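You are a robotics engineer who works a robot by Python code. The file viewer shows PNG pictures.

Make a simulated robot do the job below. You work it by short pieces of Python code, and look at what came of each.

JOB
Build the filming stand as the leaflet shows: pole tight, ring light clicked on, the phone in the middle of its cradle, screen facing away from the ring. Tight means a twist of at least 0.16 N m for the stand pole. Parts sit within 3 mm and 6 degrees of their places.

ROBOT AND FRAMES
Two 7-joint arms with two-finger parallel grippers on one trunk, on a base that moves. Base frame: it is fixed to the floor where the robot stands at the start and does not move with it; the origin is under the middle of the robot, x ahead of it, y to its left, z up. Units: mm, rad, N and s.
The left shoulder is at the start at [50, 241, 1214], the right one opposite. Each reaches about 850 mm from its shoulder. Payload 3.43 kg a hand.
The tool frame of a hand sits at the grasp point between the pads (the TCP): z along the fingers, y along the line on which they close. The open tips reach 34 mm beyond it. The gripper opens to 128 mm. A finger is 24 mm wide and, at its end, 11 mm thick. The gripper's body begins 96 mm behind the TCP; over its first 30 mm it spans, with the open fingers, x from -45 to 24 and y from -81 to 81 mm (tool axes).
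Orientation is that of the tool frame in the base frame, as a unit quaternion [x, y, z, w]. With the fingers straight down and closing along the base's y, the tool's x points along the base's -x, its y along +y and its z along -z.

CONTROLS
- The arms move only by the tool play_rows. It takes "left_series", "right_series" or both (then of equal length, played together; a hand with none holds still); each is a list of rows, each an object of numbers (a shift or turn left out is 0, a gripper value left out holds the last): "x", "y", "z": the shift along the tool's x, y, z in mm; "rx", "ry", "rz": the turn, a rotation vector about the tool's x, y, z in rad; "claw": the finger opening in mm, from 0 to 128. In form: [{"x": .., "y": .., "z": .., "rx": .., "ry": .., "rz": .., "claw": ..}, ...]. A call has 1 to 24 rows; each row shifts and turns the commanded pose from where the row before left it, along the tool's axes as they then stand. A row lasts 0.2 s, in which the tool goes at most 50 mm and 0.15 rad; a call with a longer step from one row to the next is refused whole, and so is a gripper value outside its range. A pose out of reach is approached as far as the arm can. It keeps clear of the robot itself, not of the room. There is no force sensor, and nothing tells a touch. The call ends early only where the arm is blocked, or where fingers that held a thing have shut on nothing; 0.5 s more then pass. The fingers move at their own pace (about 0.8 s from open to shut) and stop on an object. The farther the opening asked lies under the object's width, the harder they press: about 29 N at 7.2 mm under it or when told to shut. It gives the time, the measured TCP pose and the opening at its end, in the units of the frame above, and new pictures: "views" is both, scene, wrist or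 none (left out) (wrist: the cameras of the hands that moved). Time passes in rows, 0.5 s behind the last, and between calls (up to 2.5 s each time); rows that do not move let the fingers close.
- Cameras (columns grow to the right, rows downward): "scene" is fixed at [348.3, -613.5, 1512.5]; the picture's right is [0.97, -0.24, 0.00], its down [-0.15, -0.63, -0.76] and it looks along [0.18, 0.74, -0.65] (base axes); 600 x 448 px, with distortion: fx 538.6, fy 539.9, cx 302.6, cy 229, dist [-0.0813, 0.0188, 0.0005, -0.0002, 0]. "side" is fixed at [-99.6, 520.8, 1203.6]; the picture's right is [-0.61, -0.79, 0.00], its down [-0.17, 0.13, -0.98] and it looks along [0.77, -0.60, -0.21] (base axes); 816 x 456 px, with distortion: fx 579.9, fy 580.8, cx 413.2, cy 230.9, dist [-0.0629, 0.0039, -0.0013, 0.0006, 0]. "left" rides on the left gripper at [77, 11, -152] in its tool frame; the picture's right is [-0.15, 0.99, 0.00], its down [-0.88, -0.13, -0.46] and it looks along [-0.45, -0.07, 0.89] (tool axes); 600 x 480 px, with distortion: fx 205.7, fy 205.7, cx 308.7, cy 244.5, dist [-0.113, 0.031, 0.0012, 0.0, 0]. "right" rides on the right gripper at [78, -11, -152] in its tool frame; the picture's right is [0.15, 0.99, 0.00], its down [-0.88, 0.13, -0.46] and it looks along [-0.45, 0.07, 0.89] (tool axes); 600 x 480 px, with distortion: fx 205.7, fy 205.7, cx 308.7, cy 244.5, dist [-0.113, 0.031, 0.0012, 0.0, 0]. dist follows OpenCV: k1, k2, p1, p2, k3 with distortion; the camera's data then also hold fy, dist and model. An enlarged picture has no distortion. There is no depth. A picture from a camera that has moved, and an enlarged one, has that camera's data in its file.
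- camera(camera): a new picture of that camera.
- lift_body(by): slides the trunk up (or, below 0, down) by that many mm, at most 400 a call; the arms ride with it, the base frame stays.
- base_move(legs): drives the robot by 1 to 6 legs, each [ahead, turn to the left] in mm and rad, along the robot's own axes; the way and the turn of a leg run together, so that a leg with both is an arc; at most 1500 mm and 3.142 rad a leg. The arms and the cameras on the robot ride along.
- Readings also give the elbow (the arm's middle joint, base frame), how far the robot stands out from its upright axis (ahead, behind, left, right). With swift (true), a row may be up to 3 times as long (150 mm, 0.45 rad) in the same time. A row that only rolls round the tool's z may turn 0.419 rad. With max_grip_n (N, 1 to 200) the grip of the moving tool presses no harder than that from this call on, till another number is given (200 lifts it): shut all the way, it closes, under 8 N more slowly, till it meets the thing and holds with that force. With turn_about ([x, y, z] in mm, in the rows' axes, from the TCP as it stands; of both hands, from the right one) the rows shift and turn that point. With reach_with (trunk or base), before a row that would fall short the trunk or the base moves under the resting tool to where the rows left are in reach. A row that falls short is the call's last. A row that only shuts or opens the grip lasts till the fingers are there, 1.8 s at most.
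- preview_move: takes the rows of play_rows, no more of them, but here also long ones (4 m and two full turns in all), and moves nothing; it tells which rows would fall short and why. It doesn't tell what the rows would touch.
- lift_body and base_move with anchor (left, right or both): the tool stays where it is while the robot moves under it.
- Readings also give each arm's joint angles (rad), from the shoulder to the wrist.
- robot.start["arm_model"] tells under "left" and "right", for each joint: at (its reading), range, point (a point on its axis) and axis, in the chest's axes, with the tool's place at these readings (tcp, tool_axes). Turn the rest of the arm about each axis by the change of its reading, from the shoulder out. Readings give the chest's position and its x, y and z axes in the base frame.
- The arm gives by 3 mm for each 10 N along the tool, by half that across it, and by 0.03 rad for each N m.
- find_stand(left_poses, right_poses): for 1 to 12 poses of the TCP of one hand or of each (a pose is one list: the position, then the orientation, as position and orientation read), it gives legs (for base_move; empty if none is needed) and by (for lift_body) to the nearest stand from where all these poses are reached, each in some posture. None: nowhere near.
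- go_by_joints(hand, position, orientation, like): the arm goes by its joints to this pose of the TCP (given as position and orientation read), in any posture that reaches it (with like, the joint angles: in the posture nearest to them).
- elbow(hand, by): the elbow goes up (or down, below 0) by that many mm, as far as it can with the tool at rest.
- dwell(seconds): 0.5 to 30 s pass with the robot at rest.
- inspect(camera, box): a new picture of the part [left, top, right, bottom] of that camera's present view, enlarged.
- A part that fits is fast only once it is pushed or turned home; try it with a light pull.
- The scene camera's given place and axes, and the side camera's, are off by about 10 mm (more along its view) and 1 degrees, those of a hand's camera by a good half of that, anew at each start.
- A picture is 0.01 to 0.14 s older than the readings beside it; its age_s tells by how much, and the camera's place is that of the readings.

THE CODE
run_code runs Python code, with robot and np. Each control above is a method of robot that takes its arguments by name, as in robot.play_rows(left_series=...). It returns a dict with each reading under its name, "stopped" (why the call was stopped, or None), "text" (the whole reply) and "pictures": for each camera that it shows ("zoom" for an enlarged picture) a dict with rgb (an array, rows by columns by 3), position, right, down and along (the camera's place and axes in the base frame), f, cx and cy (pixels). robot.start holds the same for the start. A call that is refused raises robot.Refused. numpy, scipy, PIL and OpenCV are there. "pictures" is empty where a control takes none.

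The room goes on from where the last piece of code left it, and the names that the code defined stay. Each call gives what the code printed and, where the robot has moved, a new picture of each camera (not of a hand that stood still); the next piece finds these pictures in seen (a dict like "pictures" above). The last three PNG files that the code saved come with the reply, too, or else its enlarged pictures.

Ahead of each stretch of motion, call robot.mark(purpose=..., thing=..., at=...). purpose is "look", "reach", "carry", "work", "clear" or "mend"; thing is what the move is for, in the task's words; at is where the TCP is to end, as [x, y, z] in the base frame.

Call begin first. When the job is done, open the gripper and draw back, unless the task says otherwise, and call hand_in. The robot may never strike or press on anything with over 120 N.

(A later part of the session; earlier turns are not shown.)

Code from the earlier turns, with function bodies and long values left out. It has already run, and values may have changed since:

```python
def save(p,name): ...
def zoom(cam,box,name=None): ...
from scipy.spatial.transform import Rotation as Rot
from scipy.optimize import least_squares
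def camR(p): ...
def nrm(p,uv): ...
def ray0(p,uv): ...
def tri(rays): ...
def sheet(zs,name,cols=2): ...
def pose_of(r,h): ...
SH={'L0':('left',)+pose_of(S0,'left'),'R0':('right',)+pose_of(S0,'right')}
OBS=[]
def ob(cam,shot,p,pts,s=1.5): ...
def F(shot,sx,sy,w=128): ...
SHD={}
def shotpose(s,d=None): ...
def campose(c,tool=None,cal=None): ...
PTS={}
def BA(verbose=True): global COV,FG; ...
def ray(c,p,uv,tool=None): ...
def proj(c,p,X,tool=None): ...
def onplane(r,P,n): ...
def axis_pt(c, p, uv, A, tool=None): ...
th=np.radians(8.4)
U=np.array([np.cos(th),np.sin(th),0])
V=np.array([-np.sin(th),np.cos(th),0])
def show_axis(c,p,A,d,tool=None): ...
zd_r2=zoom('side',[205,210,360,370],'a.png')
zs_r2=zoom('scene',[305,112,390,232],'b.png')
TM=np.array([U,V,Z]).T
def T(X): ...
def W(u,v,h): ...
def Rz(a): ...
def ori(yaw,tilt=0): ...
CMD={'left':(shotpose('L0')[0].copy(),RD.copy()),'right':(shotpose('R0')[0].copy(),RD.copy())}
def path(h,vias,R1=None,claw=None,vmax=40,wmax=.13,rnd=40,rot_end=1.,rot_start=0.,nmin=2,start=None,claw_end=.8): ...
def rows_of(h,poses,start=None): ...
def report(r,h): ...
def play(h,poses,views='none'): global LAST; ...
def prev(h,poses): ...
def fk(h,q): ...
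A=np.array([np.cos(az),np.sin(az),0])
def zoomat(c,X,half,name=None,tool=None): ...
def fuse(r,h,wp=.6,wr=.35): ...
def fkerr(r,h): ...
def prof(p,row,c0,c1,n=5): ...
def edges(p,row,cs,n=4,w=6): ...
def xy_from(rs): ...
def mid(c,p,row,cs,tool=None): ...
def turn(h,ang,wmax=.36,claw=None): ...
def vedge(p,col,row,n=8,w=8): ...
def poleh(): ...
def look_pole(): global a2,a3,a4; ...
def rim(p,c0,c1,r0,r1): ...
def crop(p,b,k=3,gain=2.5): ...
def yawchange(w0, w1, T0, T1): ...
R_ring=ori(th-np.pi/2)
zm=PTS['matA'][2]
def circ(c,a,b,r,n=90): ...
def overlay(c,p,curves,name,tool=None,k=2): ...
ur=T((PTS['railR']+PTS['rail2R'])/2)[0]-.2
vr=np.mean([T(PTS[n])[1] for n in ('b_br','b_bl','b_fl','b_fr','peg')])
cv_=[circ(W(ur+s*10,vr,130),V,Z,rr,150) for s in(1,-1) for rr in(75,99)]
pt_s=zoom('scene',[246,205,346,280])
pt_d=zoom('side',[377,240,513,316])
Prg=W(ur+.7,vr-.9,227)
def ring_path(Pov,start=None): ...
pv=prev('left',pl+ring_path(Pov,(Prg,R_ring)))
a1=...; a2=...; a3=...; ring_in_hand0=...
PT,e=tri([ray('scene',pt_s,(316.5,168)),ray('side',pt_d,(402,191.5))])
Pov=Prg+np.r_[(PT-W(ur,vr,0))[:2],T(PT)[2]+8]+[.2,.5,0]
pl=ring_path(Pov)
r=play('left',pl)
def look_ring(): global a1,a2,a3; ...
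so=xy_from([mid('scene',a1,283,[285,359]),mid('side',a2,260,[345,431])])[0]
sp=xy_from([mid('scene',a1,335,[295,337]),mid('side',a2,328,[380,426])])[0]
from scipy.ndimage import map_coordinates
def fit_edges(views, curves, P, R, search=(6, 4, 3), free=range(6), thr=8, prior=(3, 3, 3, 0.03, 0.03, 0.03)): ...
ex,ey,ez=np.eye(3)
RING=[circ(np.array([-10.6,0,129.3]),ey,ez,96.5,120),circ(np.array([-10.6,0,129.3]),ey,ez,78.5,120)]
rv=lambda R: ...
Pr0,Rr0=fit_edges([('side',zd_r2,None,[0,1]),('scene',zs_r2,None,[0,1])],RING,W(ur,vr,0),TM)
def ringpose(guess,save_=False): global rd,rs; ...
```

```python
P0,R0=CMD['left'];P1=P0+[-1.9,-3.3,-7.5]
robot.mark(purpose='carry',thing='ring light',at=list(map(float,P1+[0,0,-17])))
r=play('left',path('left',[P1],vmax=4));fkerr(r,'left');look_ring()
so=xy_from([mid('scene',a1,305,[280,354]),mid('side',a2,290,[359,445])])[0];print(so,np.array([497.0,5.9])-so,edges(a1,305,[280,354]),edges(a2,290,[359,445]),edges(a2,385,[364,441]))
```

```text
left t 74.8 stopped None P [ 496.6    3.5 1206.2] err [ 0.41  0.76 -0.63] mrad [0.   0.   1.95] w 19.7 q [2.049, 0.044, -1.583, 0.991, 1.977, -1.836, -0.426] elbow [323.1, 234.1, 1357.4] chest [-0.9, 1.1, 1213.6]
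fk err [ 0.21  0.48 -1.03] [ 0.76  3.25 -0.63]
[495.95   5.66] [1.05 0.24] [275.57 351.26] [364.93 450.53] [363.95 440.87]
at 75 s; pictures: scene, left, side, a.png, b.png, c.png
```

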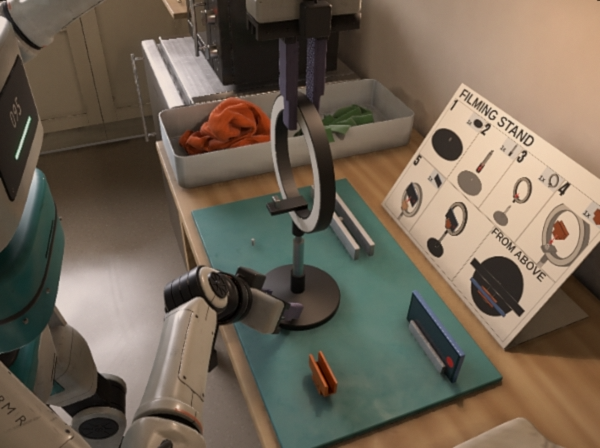

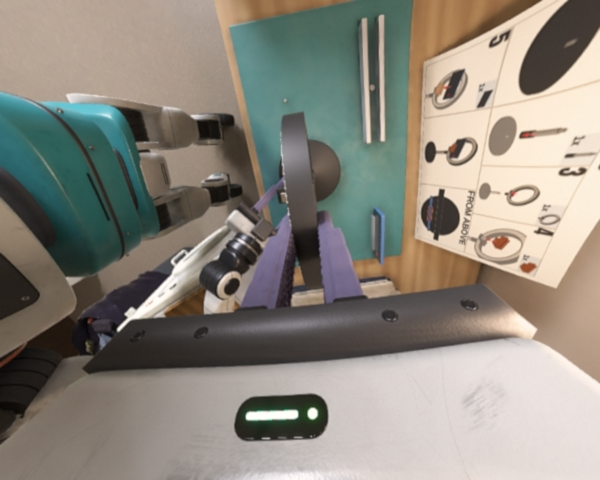

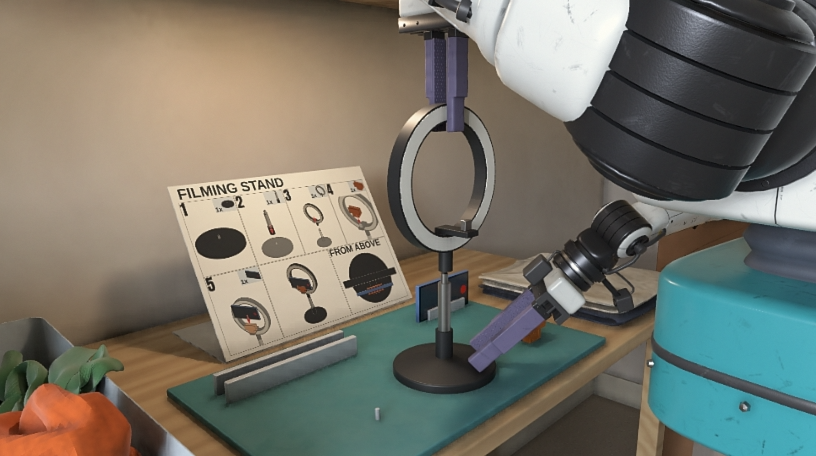

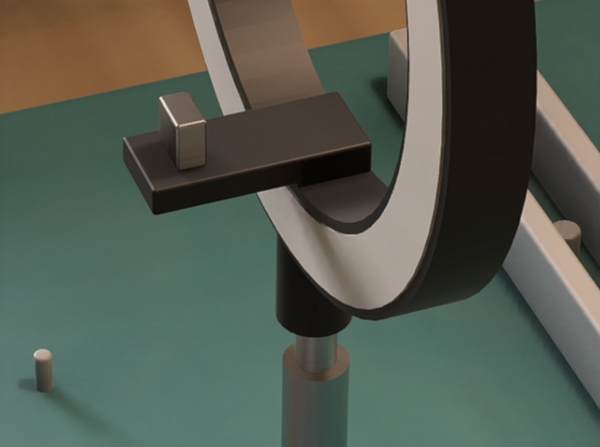

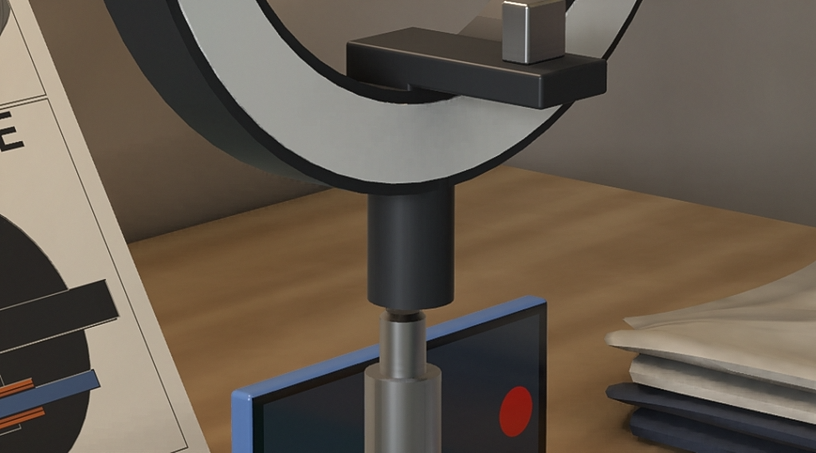

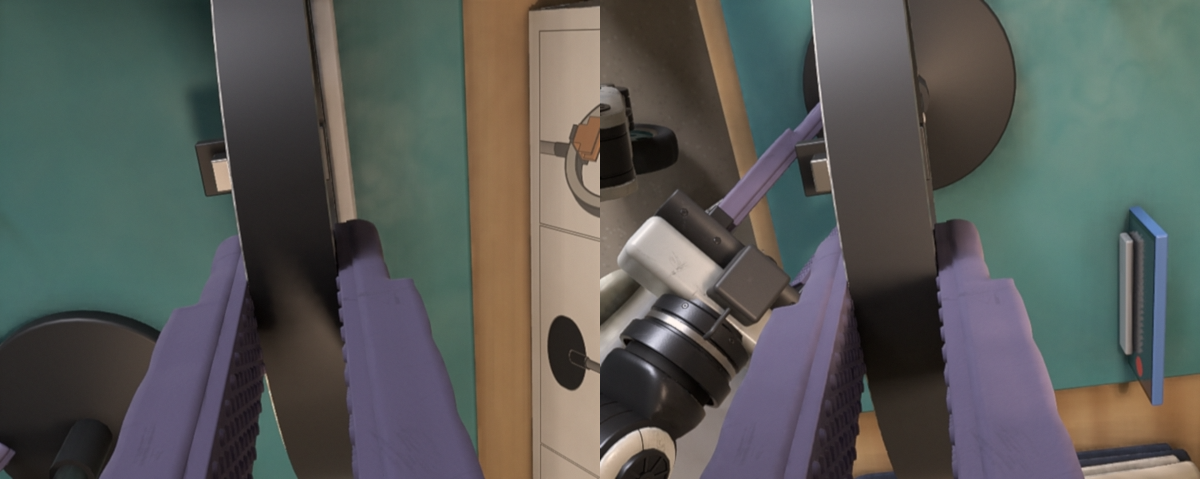

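```python
so=xy_from([mid('scene',a1,319,[276,351]),mid('side',a2,290,[368,454])])[0];dl=np.array([497.0,5.9])-so;print(so,dl)
P0,R0=CMD['left'];d=np.r_[dl*.85,0]
robot.mark(purpose='carry',thing='ring light',at=list(map(float,P0+d+[0,0,-17.5])))
pl=[(P0+d*a+[0,0,-z],R0,None) for a,z in [(.7,.3),(1,1),(1,2.5),(1,4.5),(1,6.5),(1,8)]]
r=play('left',pl);fkerr(r,'left');look_ring()
```

```text
[495.91   4.88] [1.09 1.02]
left t 76.5 stopped None P [ 496.9    5.  1199.4] err [-0.22  1.39  0.57] mrad [0.   0.   1.95] w 19.7 q [2.037, 0.056, -1.585, 1.014, 1.969, -1.822, -0.417] elbow [327.2, 240.1, 1350.1] chest [-0.9, 1.1, 1213.6]
fk err [ 0.39  1.05 -0.06] [-0.08  1.59  1.53]
at 76 s; pictures: scene, left, side, a.png, b.png, c.png
```

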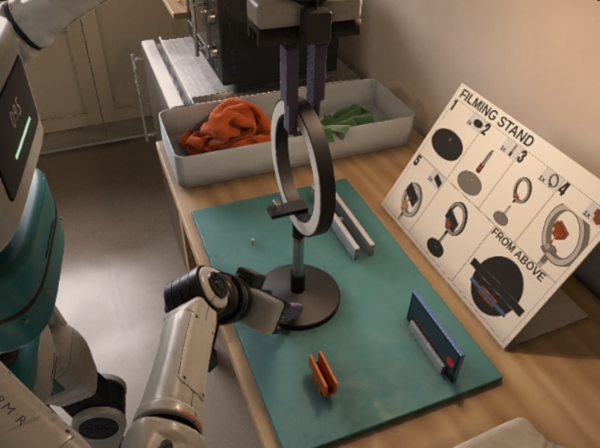

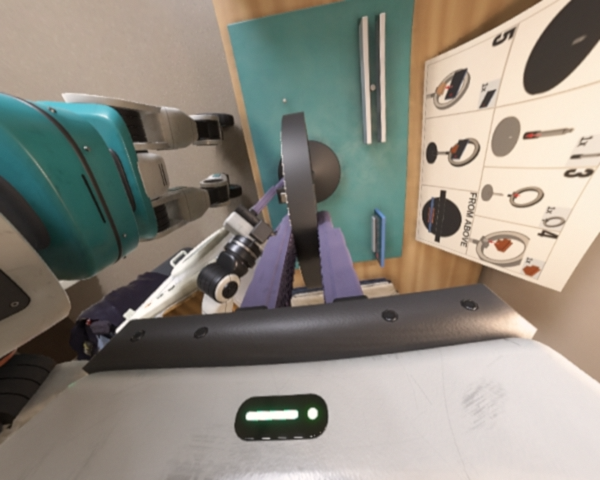

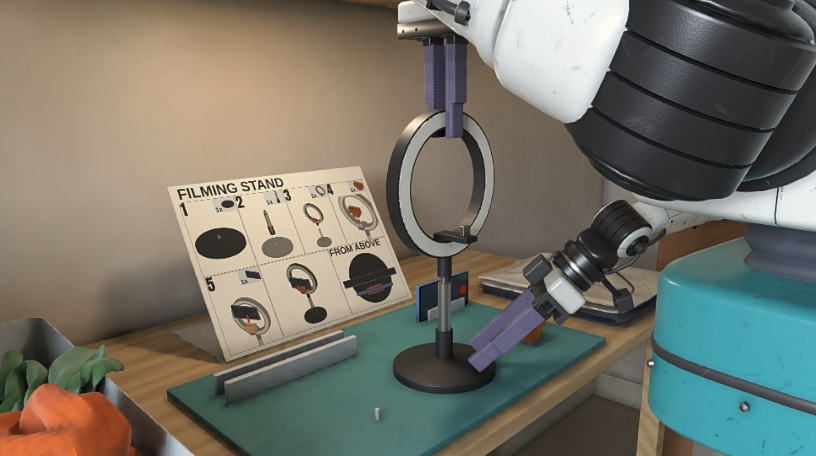

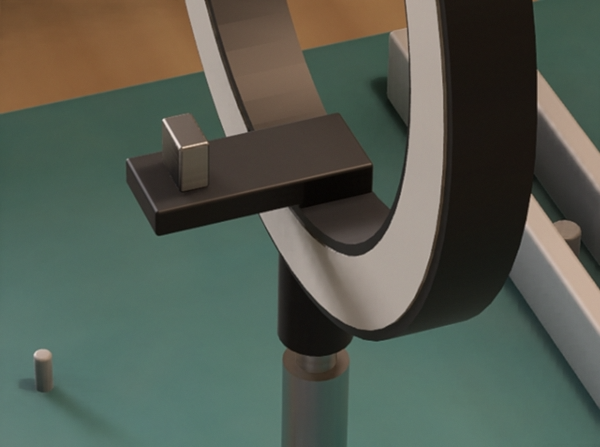

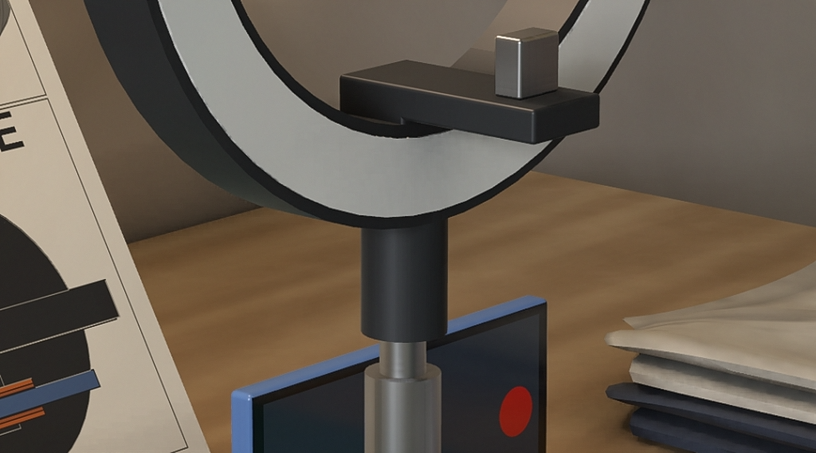

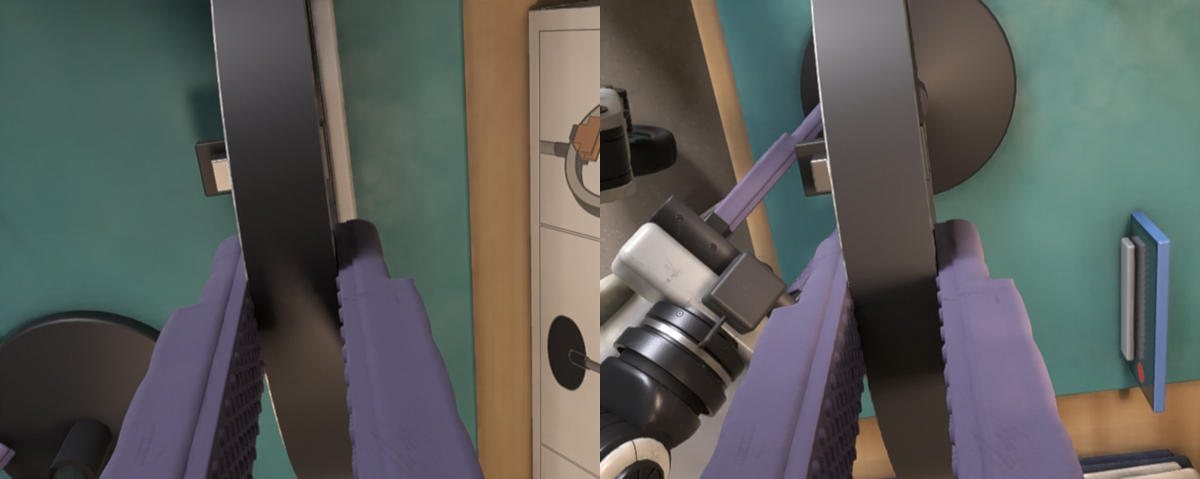

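```python
P0,R0=CMD['left'];P1=P0+[.2,.1,-16];Pfree=P0.copy()
robot.mark(purpose='work',thing='ring light',at=list(map(float,P1)))
r=play('left',path('left',[P1],vmax=4));fkerr(r,'left');look_ring()
```

```text
left t 77.7 stopped None P [ 497.2    4.8 1188.5] err [-0.12  1.09  5.67] mrad [0.   0.   1.95] w 19.7 q [2.018, 0.066, -1.585, 1.04, 1.957, -1.805, -0.405] elbow [330.8, 242.1, 1349.2] chest [-1.7, 1.3, 1213.8]
fk err [0.84 0.79 5.91] [-1.24  2.07  2.08]
at 78 s; pictures: scene, left, side, a.png, b.png, c.png
```

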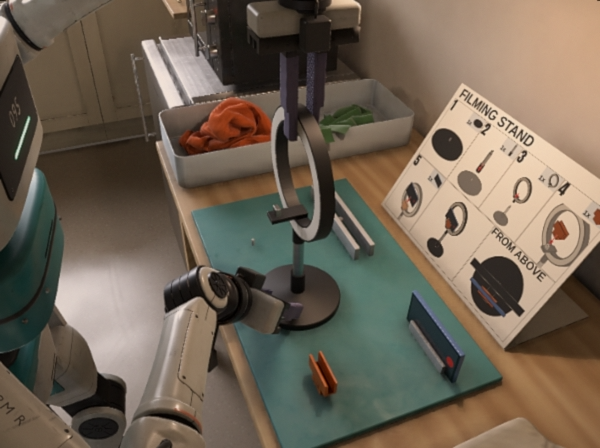

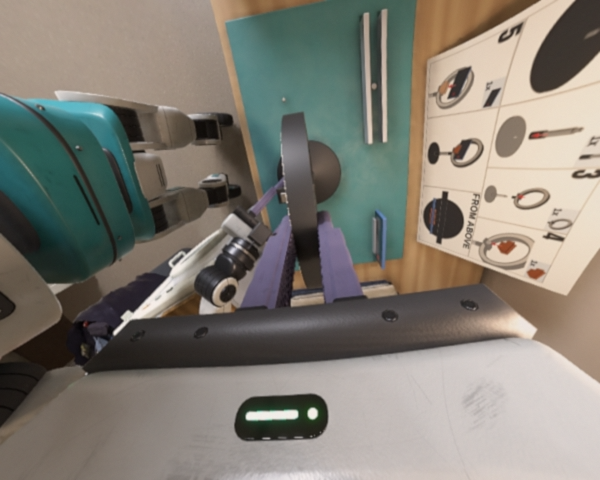

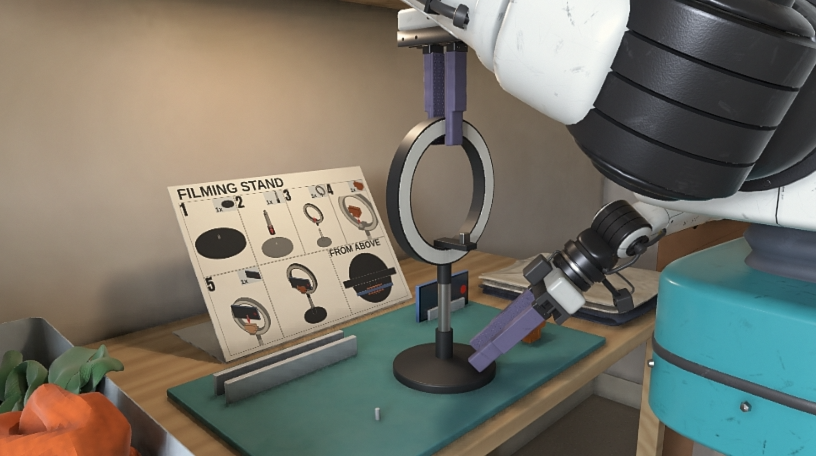

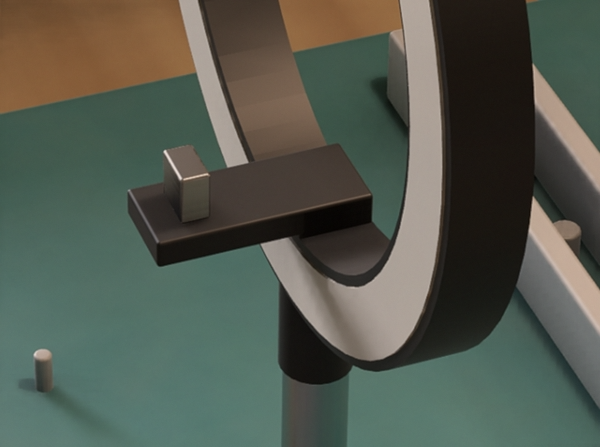

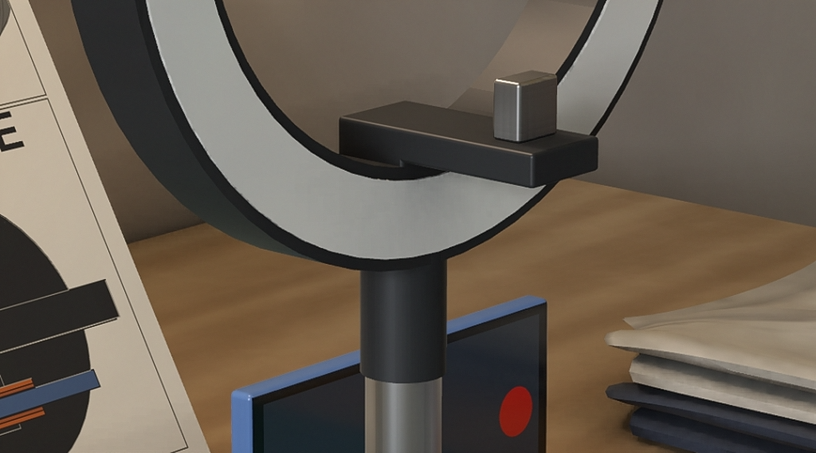

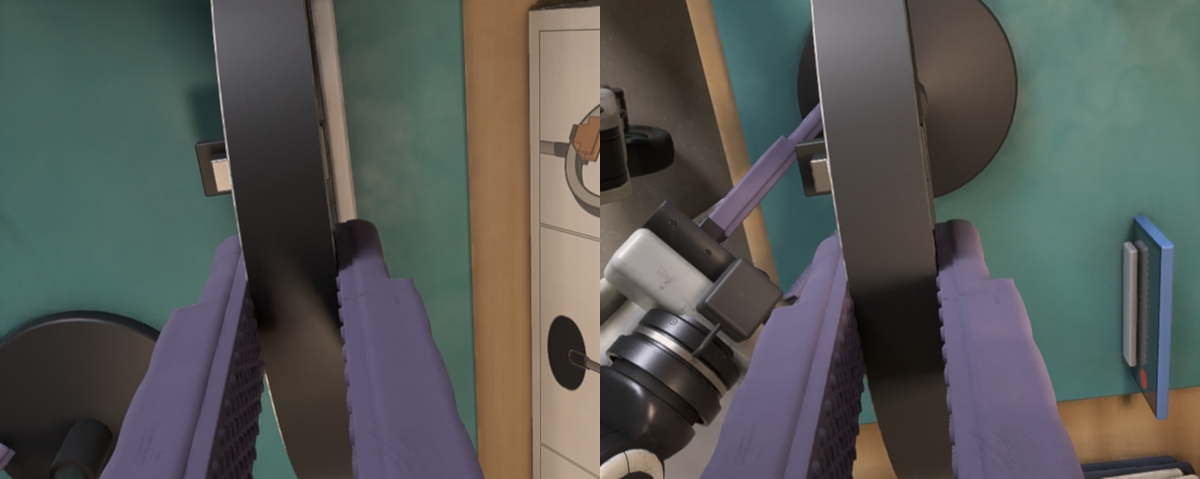

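```python
e0=vedge(a2,403,382);P0,R0=CMD['left'];P1=P0+[0,0,8]
robot.mark(purpose='work',thing='ring light',at=list(map(float,P1)))
r=play('left',path('left',[P1],vmax=3));fkerr(r,'left');report(r,'right');look_ring();print(e0,vedge(a2,403,378,w=10))
a4=zoom('side',[377,320,513,396],'a.png')
```

```text
left t 78.7 stopped None P [ 497.2    4.8 1188.5] err [-0.12  1.09 -2.33] mrad [-1.31 -1.51  1.95] w 19.7 q [2.018, 0.068, -1.581, 1.045, 1.955, -1.806, -0.401] elbow [329.6, 243.2, 1344.8] chest [-0.8, 1.3, 1213.4]
fk err [ 0.05  0.75 -1.83] [-1.67  0.74  2.11]
right t 78.7 stopped None P [448.6 -41.  879. ] err [-0.12  0.69  3.3 ] mrad [ 2.82 -9.85  0.95] w 49.5 q [1.047, 0.78, -1.595, 2.105, -2.665, 0.812, -2.299] elbow [255.7, -446.1, 1096.3] chest [-0.8, 1.3, 1213.4]
382.8873902317453 382.7604682553633
at 79 s; pictures: scene, side, b.png, c.png, a.png
```

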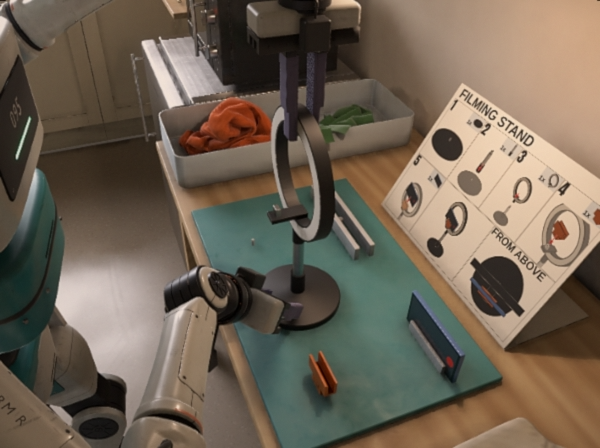

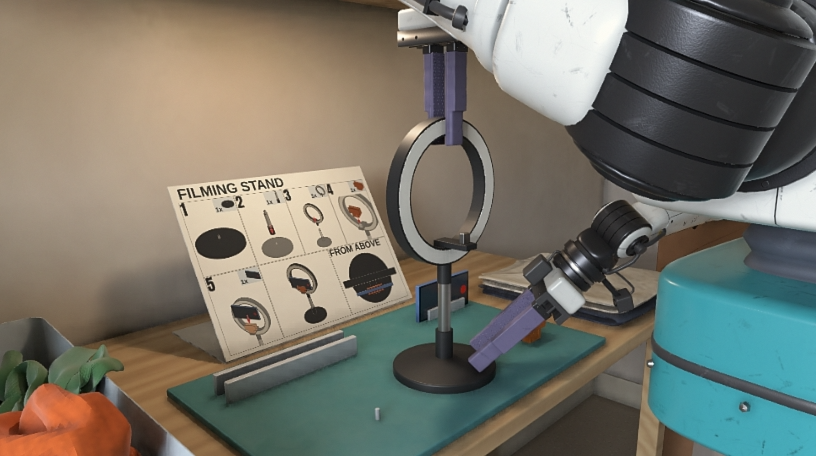

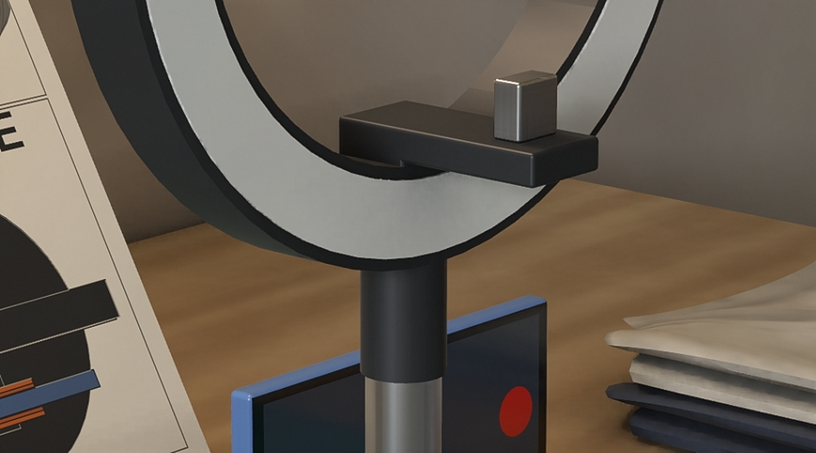

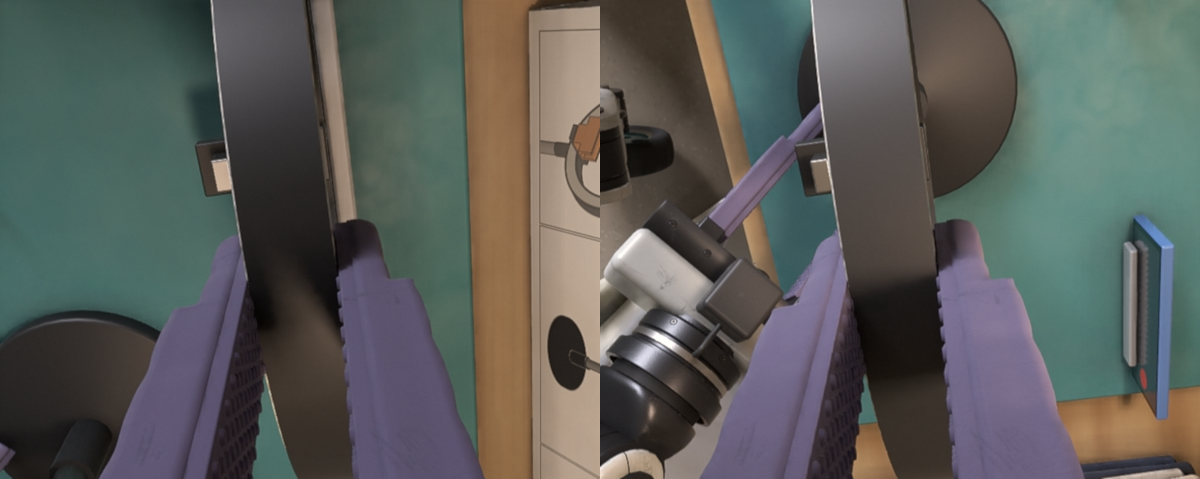

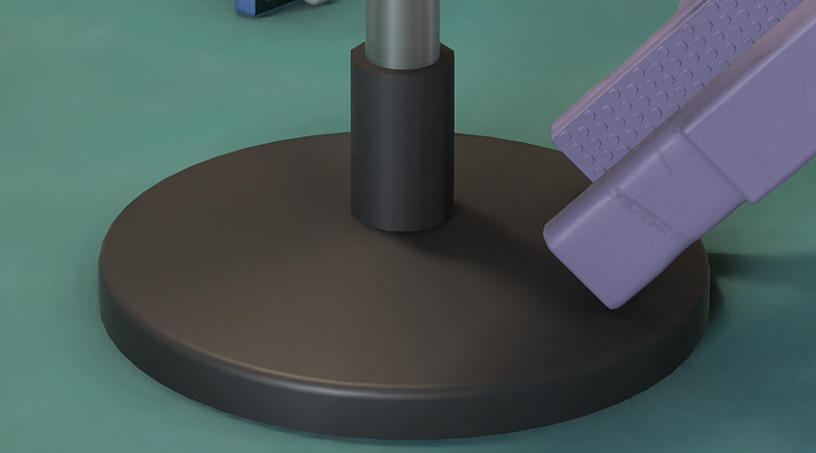

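```python
P0,R0=CMD['left'];Ppark=W(432,122,385)
pl=path('left',[P0+75*V+[0,0,24],Ppark],claw=100,vmax=36,rnd=35)
pv=prev('left',pl)
if 'every row is in reach' in pv['text']:
    robot.mark(purpose='clear',thing='ring light',at=list(map(float,Ppark)))
    r=play('left',[(P0,R0,56)]+pl);fkerr(r,'left')
    SH['L5']=('left',)+fuse(r,'left',.85,.8)
    RP=ringpose((np.r_[PT[:2],zm+133],TM))
    k1=zoom('scene',[246,180,346,255],'a.png');k2=zoom('side',[397,200,533,276],'b.png');k3=zoomat('left',W(456,-66,205),50,'c.png',CMD['left'])
```

```text
every row is in reach
left t 81.4 stopped None P [ 409.1  184.4 1215.3] err [-0.44  0.6  -0.98] mrad [-2.61 -3.03  0.64] w 99.6 q [2.18, 0.698, -1.602, 1.691, 2.091, -1.859, -0.36] elbow [256.7, 424.0, 1353.8] chest [-1.0, 1.1, 1213.5]
fk err [-0.15  0.46 -0.45] [-2.45 -1.5   0.66]
n 463 median 0.49
ring [492.22 -65.77 132.11] [496.55   6.84 963.4 ] rot uvz mrad [-0.49  2.81 -0.31]
at 81 s; pictures: scene, left, side, a.png, b.png, c.png
```

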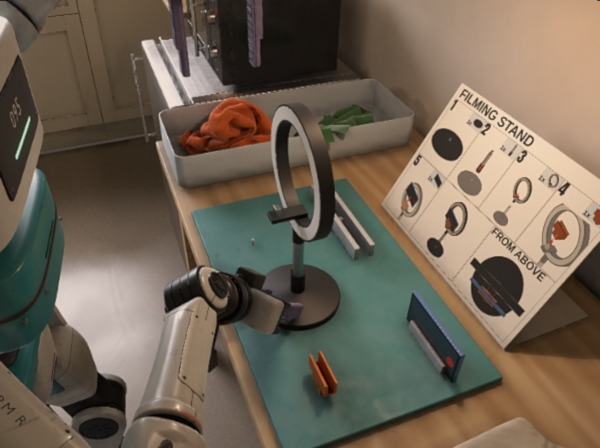

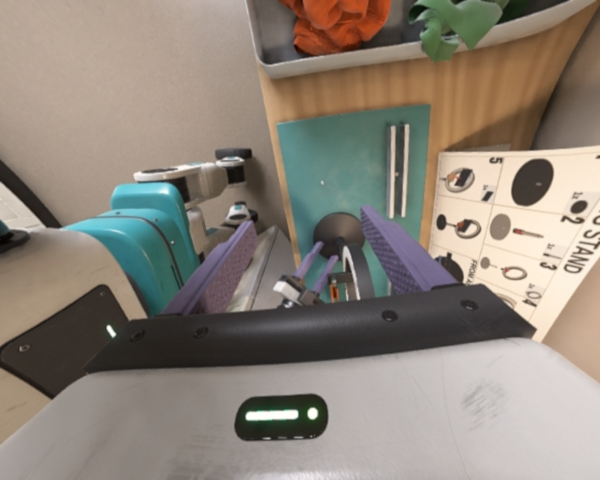

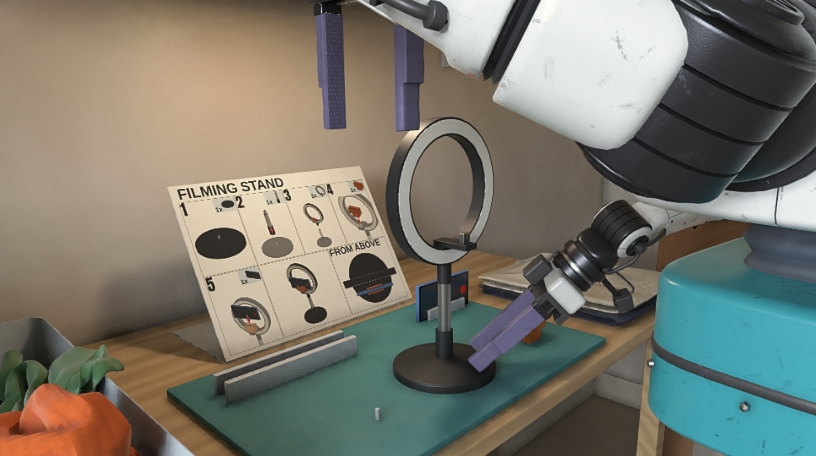

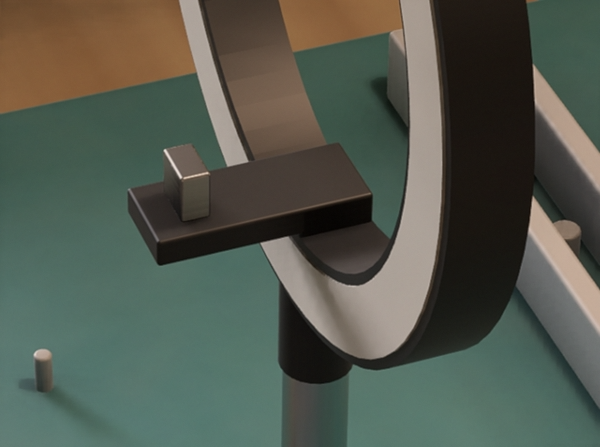

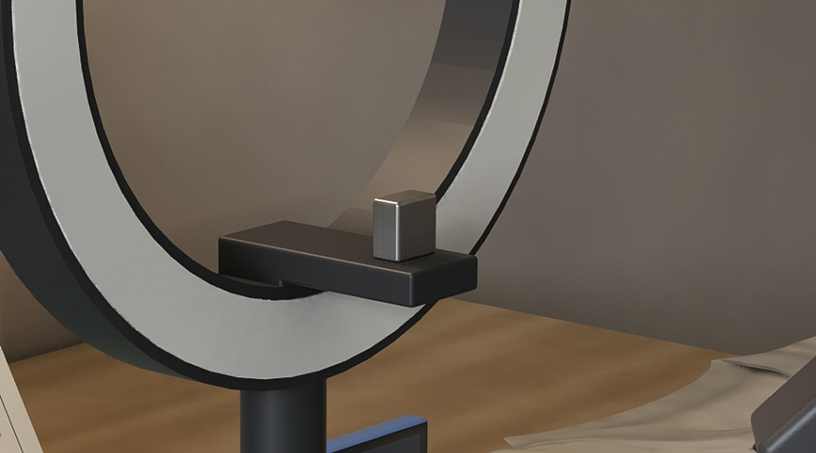

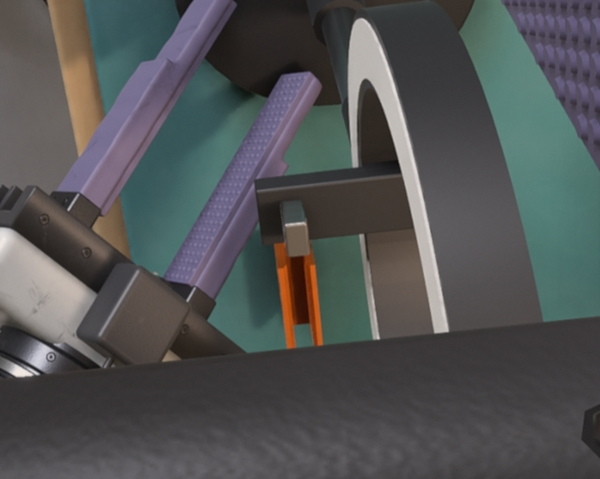

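```python
Cc=np.mean([PTS[n] for n in ('c_nr','c_nl','c_fl','c_fr')],axis=0);Cc[2]=zm+31;print(T(Cc))
R_cr=ori(th,np.radians(30));Pcg=Cc-20*R_cr[:,2];Ppre=Pcg-46*R_cr[:,2]
P0,R0=CMD['right']
pl=path('right',[P0-14*A+[0,0,58],Ppre+[0,0,14]-8*U,Ppre],R_cr,claw=None,vmax=26,rnd=30,rot_start=.12,rot_end=.85)
pl=[(p,R,90 if i>=2 else None) for i,(p,R,_) in enumerate(pl)]
print([T(p).round() for p,_,_ in pl])
Ppl=W(456,-66,133+62.7+31)-20*R_cr[:,2]
pv=prev('right',pl+[(Pcg,R_cr,None)]*2+[(Pcg+[0,0,150],R_cr,None)]*2+[(Ppl+[0,0,30],R_cr,None)]*2+[(Ppl,R_cr,None)])
if 'every row is in reach' in pv['text']:
    robot.mark(purpose='reach',thing='phone cradle',at=list(map(float,Pcg)))
    r=play('right',pl);fkerr(r,'right')
    a1=zoom('scene',[275,328,375,403],'a.png');a2=zoom('side',[480,280,616,356],'b.png');a3=zoom('right',[230,165,390,293],'c.png')
```

```text
[ 461.42 -246.59   31.  ]
[array([ 436., -108.,   52.]), array([ 433., -110.,   70.]), array([ 428., -119.,   92.]), array([ 425., -141.,  102.]), array([ 424., -165.,  102.]), array([ 423., -190.,  102.]), array([ 422., -215.,  102.]), array([ 422., -237.,  101.]), array([ 425., -247.,   93.]), array([ 428., -247.,   88.])]
every row is in reach
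right t 83.6 stopped None P [ 458.9 -180.4  917.9] err [-0.95  0.96 -1.54] mrad [ 0.46  0.1  -1.36] w 90.0 q [1.155, 0.932, -1.445, 2.211, -2.374, 1.333, -1.953] elbow [238.1, -478.3, 1136.8] chest [0.1, -0.4, 1213.6]
fk err [-0.88  0.61 -2.13] [ 1.17  1.43 -3.81]
at 84 s; pictures: scene, right, side, a.png, b.png, c.png
```

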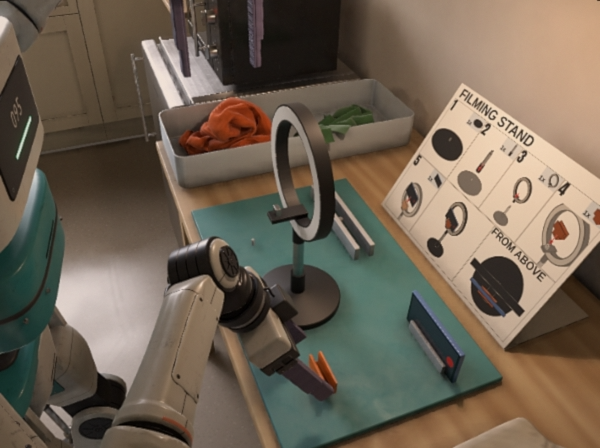

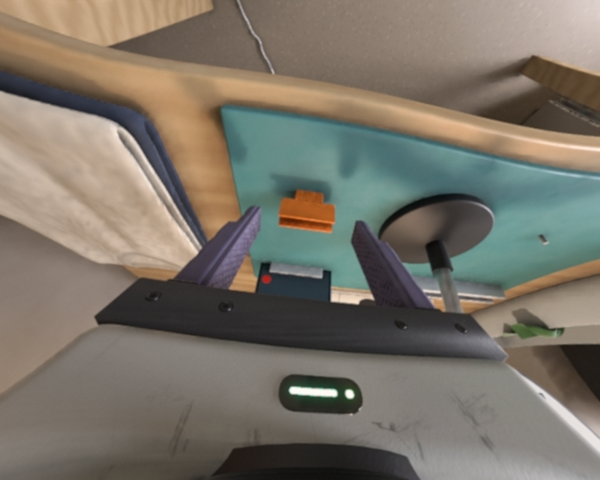

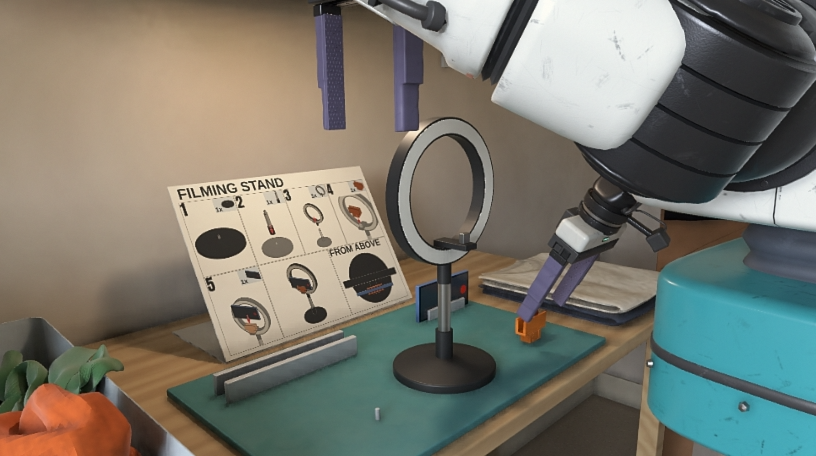

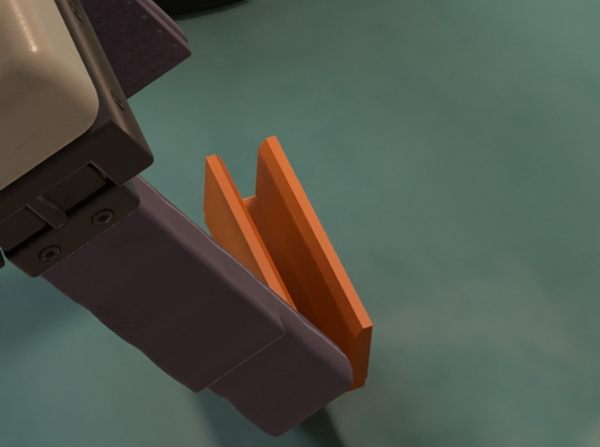

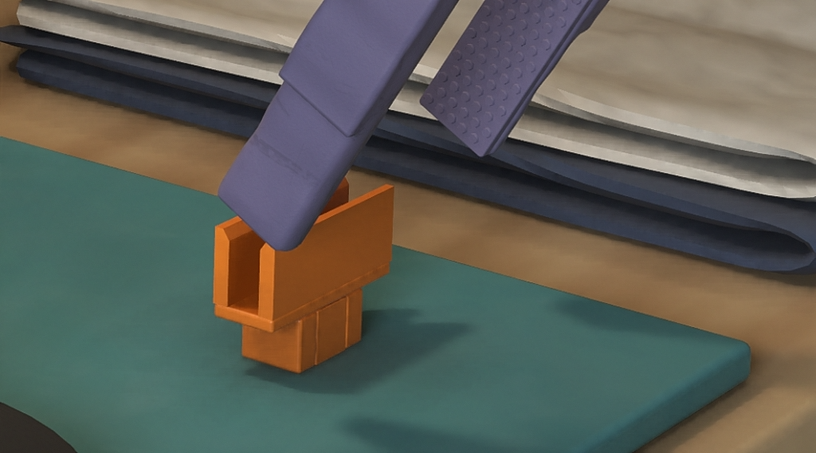

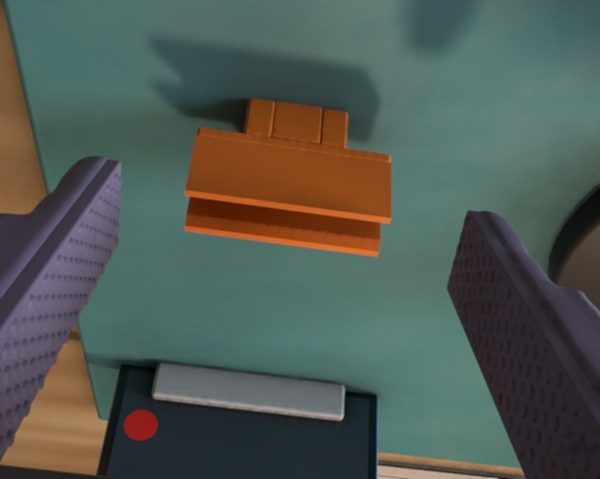

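```python
SH['R2']=('right',)+fuse(r,'right',.85,.8)
ob('right','R2',a3,{F('R2',1,-1,90):(121,162),F('R2',1,1,90):(468,210),F('R2',-1,1,90):(447,288),'c_nr':(185,190),'c_nl':(391,218.5),'c_fr':(185,231),'c_fl':(378,256),'dot':(141,425)})
ob('side',None,a2,{F('R2',-1,-1,90):(420,101),F('R2',1,-1,90):(479,157),'c_nr':(393,185)})
ob('scene',None,a1,{F('R2',1,1,90):(192,53,2)});OBS.pop()
ob('scene',None,k1,{'peg2':(186,161),'b2_fl':(128,189),'b2_fr':(157,242),'b2_br':(372,193),'b2_bl':(338,143)})
ob('side',None,k2,{'peg2':(404.5,196),'b2_fl':(412,274),'b2_fr':(478,256),'b2_br':(286,220),'b2_bl':(218,238)})
ob('left','L5',k3,{'peg2':(296.5,239),'b2_fl':(256,190),'b2_fr':(262,245)})
BA(False);zm=PTS['matA'][2];print(zm,{s:SHD[s].round(2) for s in ('R2','L5')})
for n in ['b2_fl','b2_fr','b2_br','b2_bl','peg2','c_nr','c_nl','c_fl','c_fr','phL','phR','dot']: print(n,T(PTS[n]))
P,R=shotpose('R2');Cc=np.mean([PTS[n] for n in ('c_nr','c_nl','c_fl','c_fr')],axis=0);Cc[2]=zm+28;print(R.T@(Cc-P),P-CMD['right'][0])
Pcg=Cc-17*R_cr[:,2]-.7*(P-CMD['right'][0])
robot.mark(purpose='reach',thing='phone cradle',at=list(map(float,Pcg)))
pl=path('right',[Pcg],vmax=18);pl.append((pl[-1][0],pl[-1][1],0))
r=play('right',pl);fkerr(r,'right');TG=fuse(r,'right',.85,.8)
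a1=zoom('scene',[275,328,375,403],'a.png');a2=zoom('side',[480,280,616,356],'b.png');a3=zoom('right',[255,175,365,263],'c.png');cr_hand0=a3
```

```text
831.205716500201 {'R2': array([-0.2 , -0.16,  0.19, -0.  , -0.  , -0.  ]), 'L5': array([ 0.17, -0.53,  0.41, -0.  , -0.  ,  0.  ])}
b2_fl [445.11 -54.48 195.03]
b2_fr [444.79 -77.74 195.26]
b2_br [502.12 -77.95 195.23]
b2_bl [502.39 -54.46 194.69]
peg2 [456.64 -66.05 209.14]
c_nr [ 452.19 -276.29   43.21]
c_nl [ 452.23 -216.32   43.14]
c_fl [ 470.98 -216.43   43.16]
c_fr [ 470.98 -276.32   43.18]
phL [ 651.67 -177.75   68.52]
phR [ 650.82 -315.49   68.33]
dot [ 646.65 -299.59   35.05]
[ 0.05 -0.5  68.23] [-1.01  0.66 -1.12]
right t 86.1 stopped None P [ 485.6 -176.6  872.5] err [ 0.67  1.37 -2.21] mrad [ 2.39  0.24 -0.84] w 59.5 q [1.093, 0.866, -1.485, 2.054, -2.454, 1.227, -1.981] elbow [244.1, -465.1, 1114.2] chest [0.0, -0.5, 1213.6]
fk err [ 0.75  0.94 -1.98] [ 0.74 -0.84 -1.97]
at 86 s; pictures: scene, right, side, a.png, b.png, c.png
```

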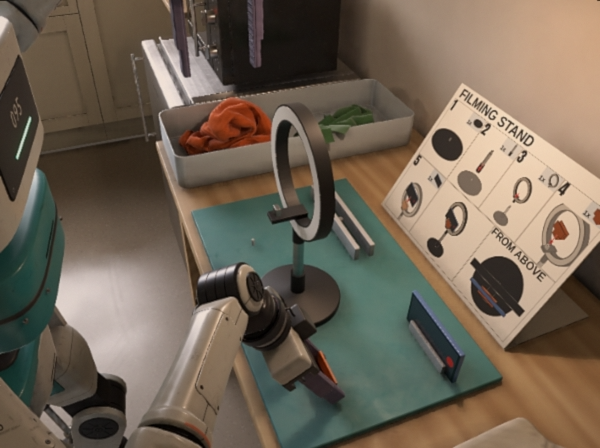

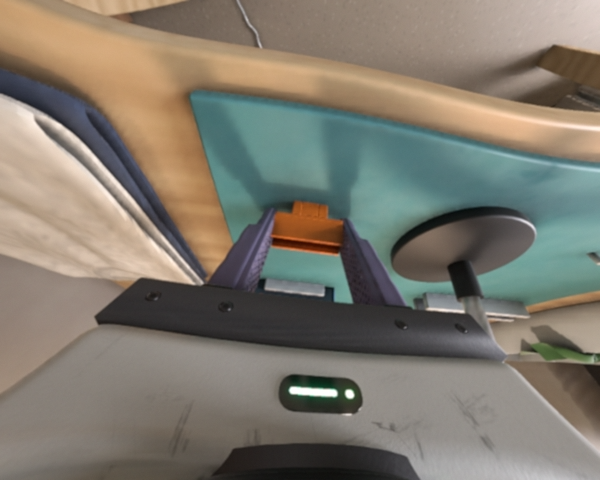

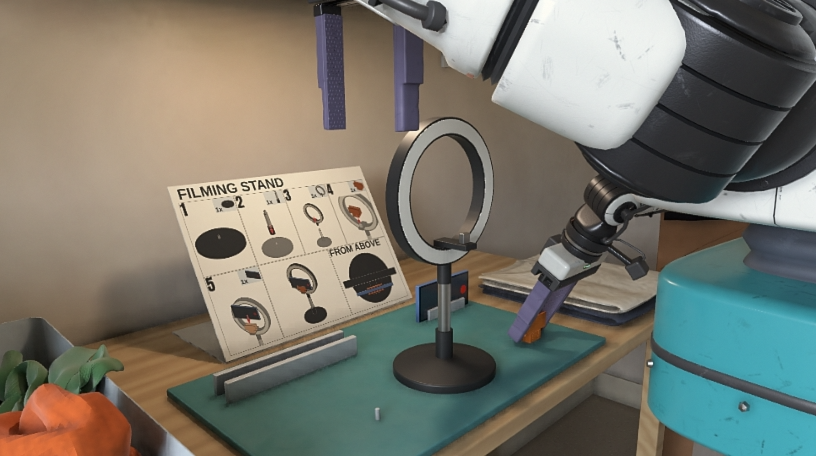

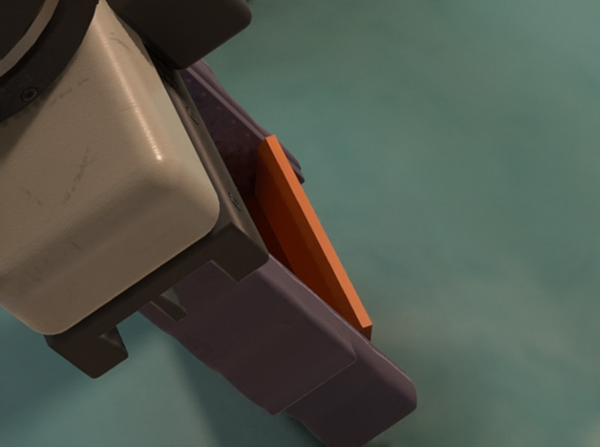

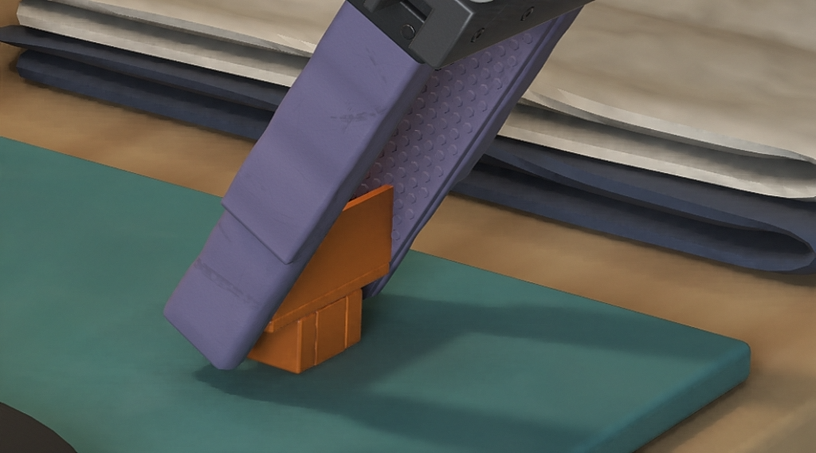

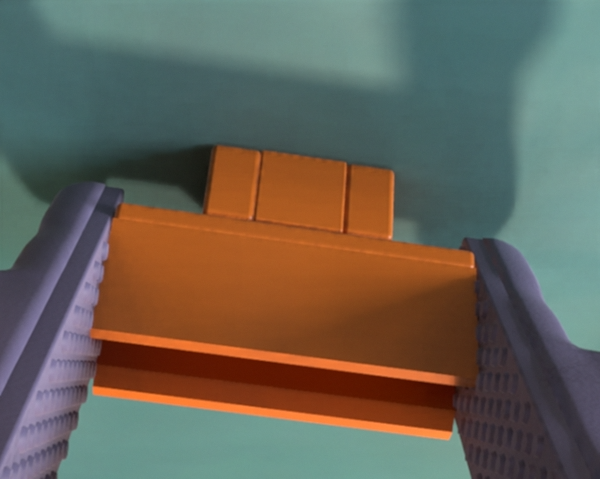

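```python
C0=np.r_[Cc[:2],zm];off=CMD['right'][0]-C0;PG=PTS['peg2']
Pov=PG+[0,0,4.5]+off
pl=path('right',[C0+[0,0,55]+off,W(430,-185,218)+off,W(440,-95,238)+off,Pov+[0,0,20],Pov],vmax=32,rnd=28)
print([T(p-off).round() for p,_,_ in pl]);pv=prev('right',pl)
def look_cr():
    global a1,a2,a3,a4
    a1=zoom('scene',[246,170,346,245]);a2=zoom('side',[397,200,533,276],'b.png');a3=zoom('right',[255,175,365,263],'c.png');a4=zoomat('left',W(456,-66,205),50,None,CMD['left']);sheet([a1,a4],'a.png')
if 'every row is in reach' in pv['text']:
    robot.mark(purpose='carry',thing='phone cradle',at=list(map(float,Pov)))
    r=play('right',pl);fkerr(r,'right');look_cr()
```

```text
[array([ 462., -246.,    7.]), array([ 462., -246.,   24.]), array([ 461., -245.,   50.]), array([ 457., -237.,   80.]), array([ 451., -226.,  109.]), array([ 445., -215.,  138.]), array([ 440., -204.,  167.]), array([ 434., -193.,  196.]), array([ 432., -172.,  219.]), array([ 435., -142.,  227.]), array([ 438., -112.,  234.]), array([446., -86., 236.]), array([455., -69., 231.]), array([457., -66., 220.]), array([457., -66., 214.])]
every row is in reach
right t 89.5 stopped None P [ 454.5    0.8 1088. ] err [ 0.81  1.14 -0.35] mrad [ 2.02 -1.72  1.05] w 59.5 q [1.646, 0.293, -1.379, 1.96, -1.951, 1.702, -1.681] elbow [348.3, -311.0, 1239.3] chest [-0.6, -0.1, 1213.2]
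fk err [0.19 1.19 0.55] [ 0.54 -1.24 -1.34]
at 90 s; pictures: scene, right, side, b.png, c.png, a.png
```

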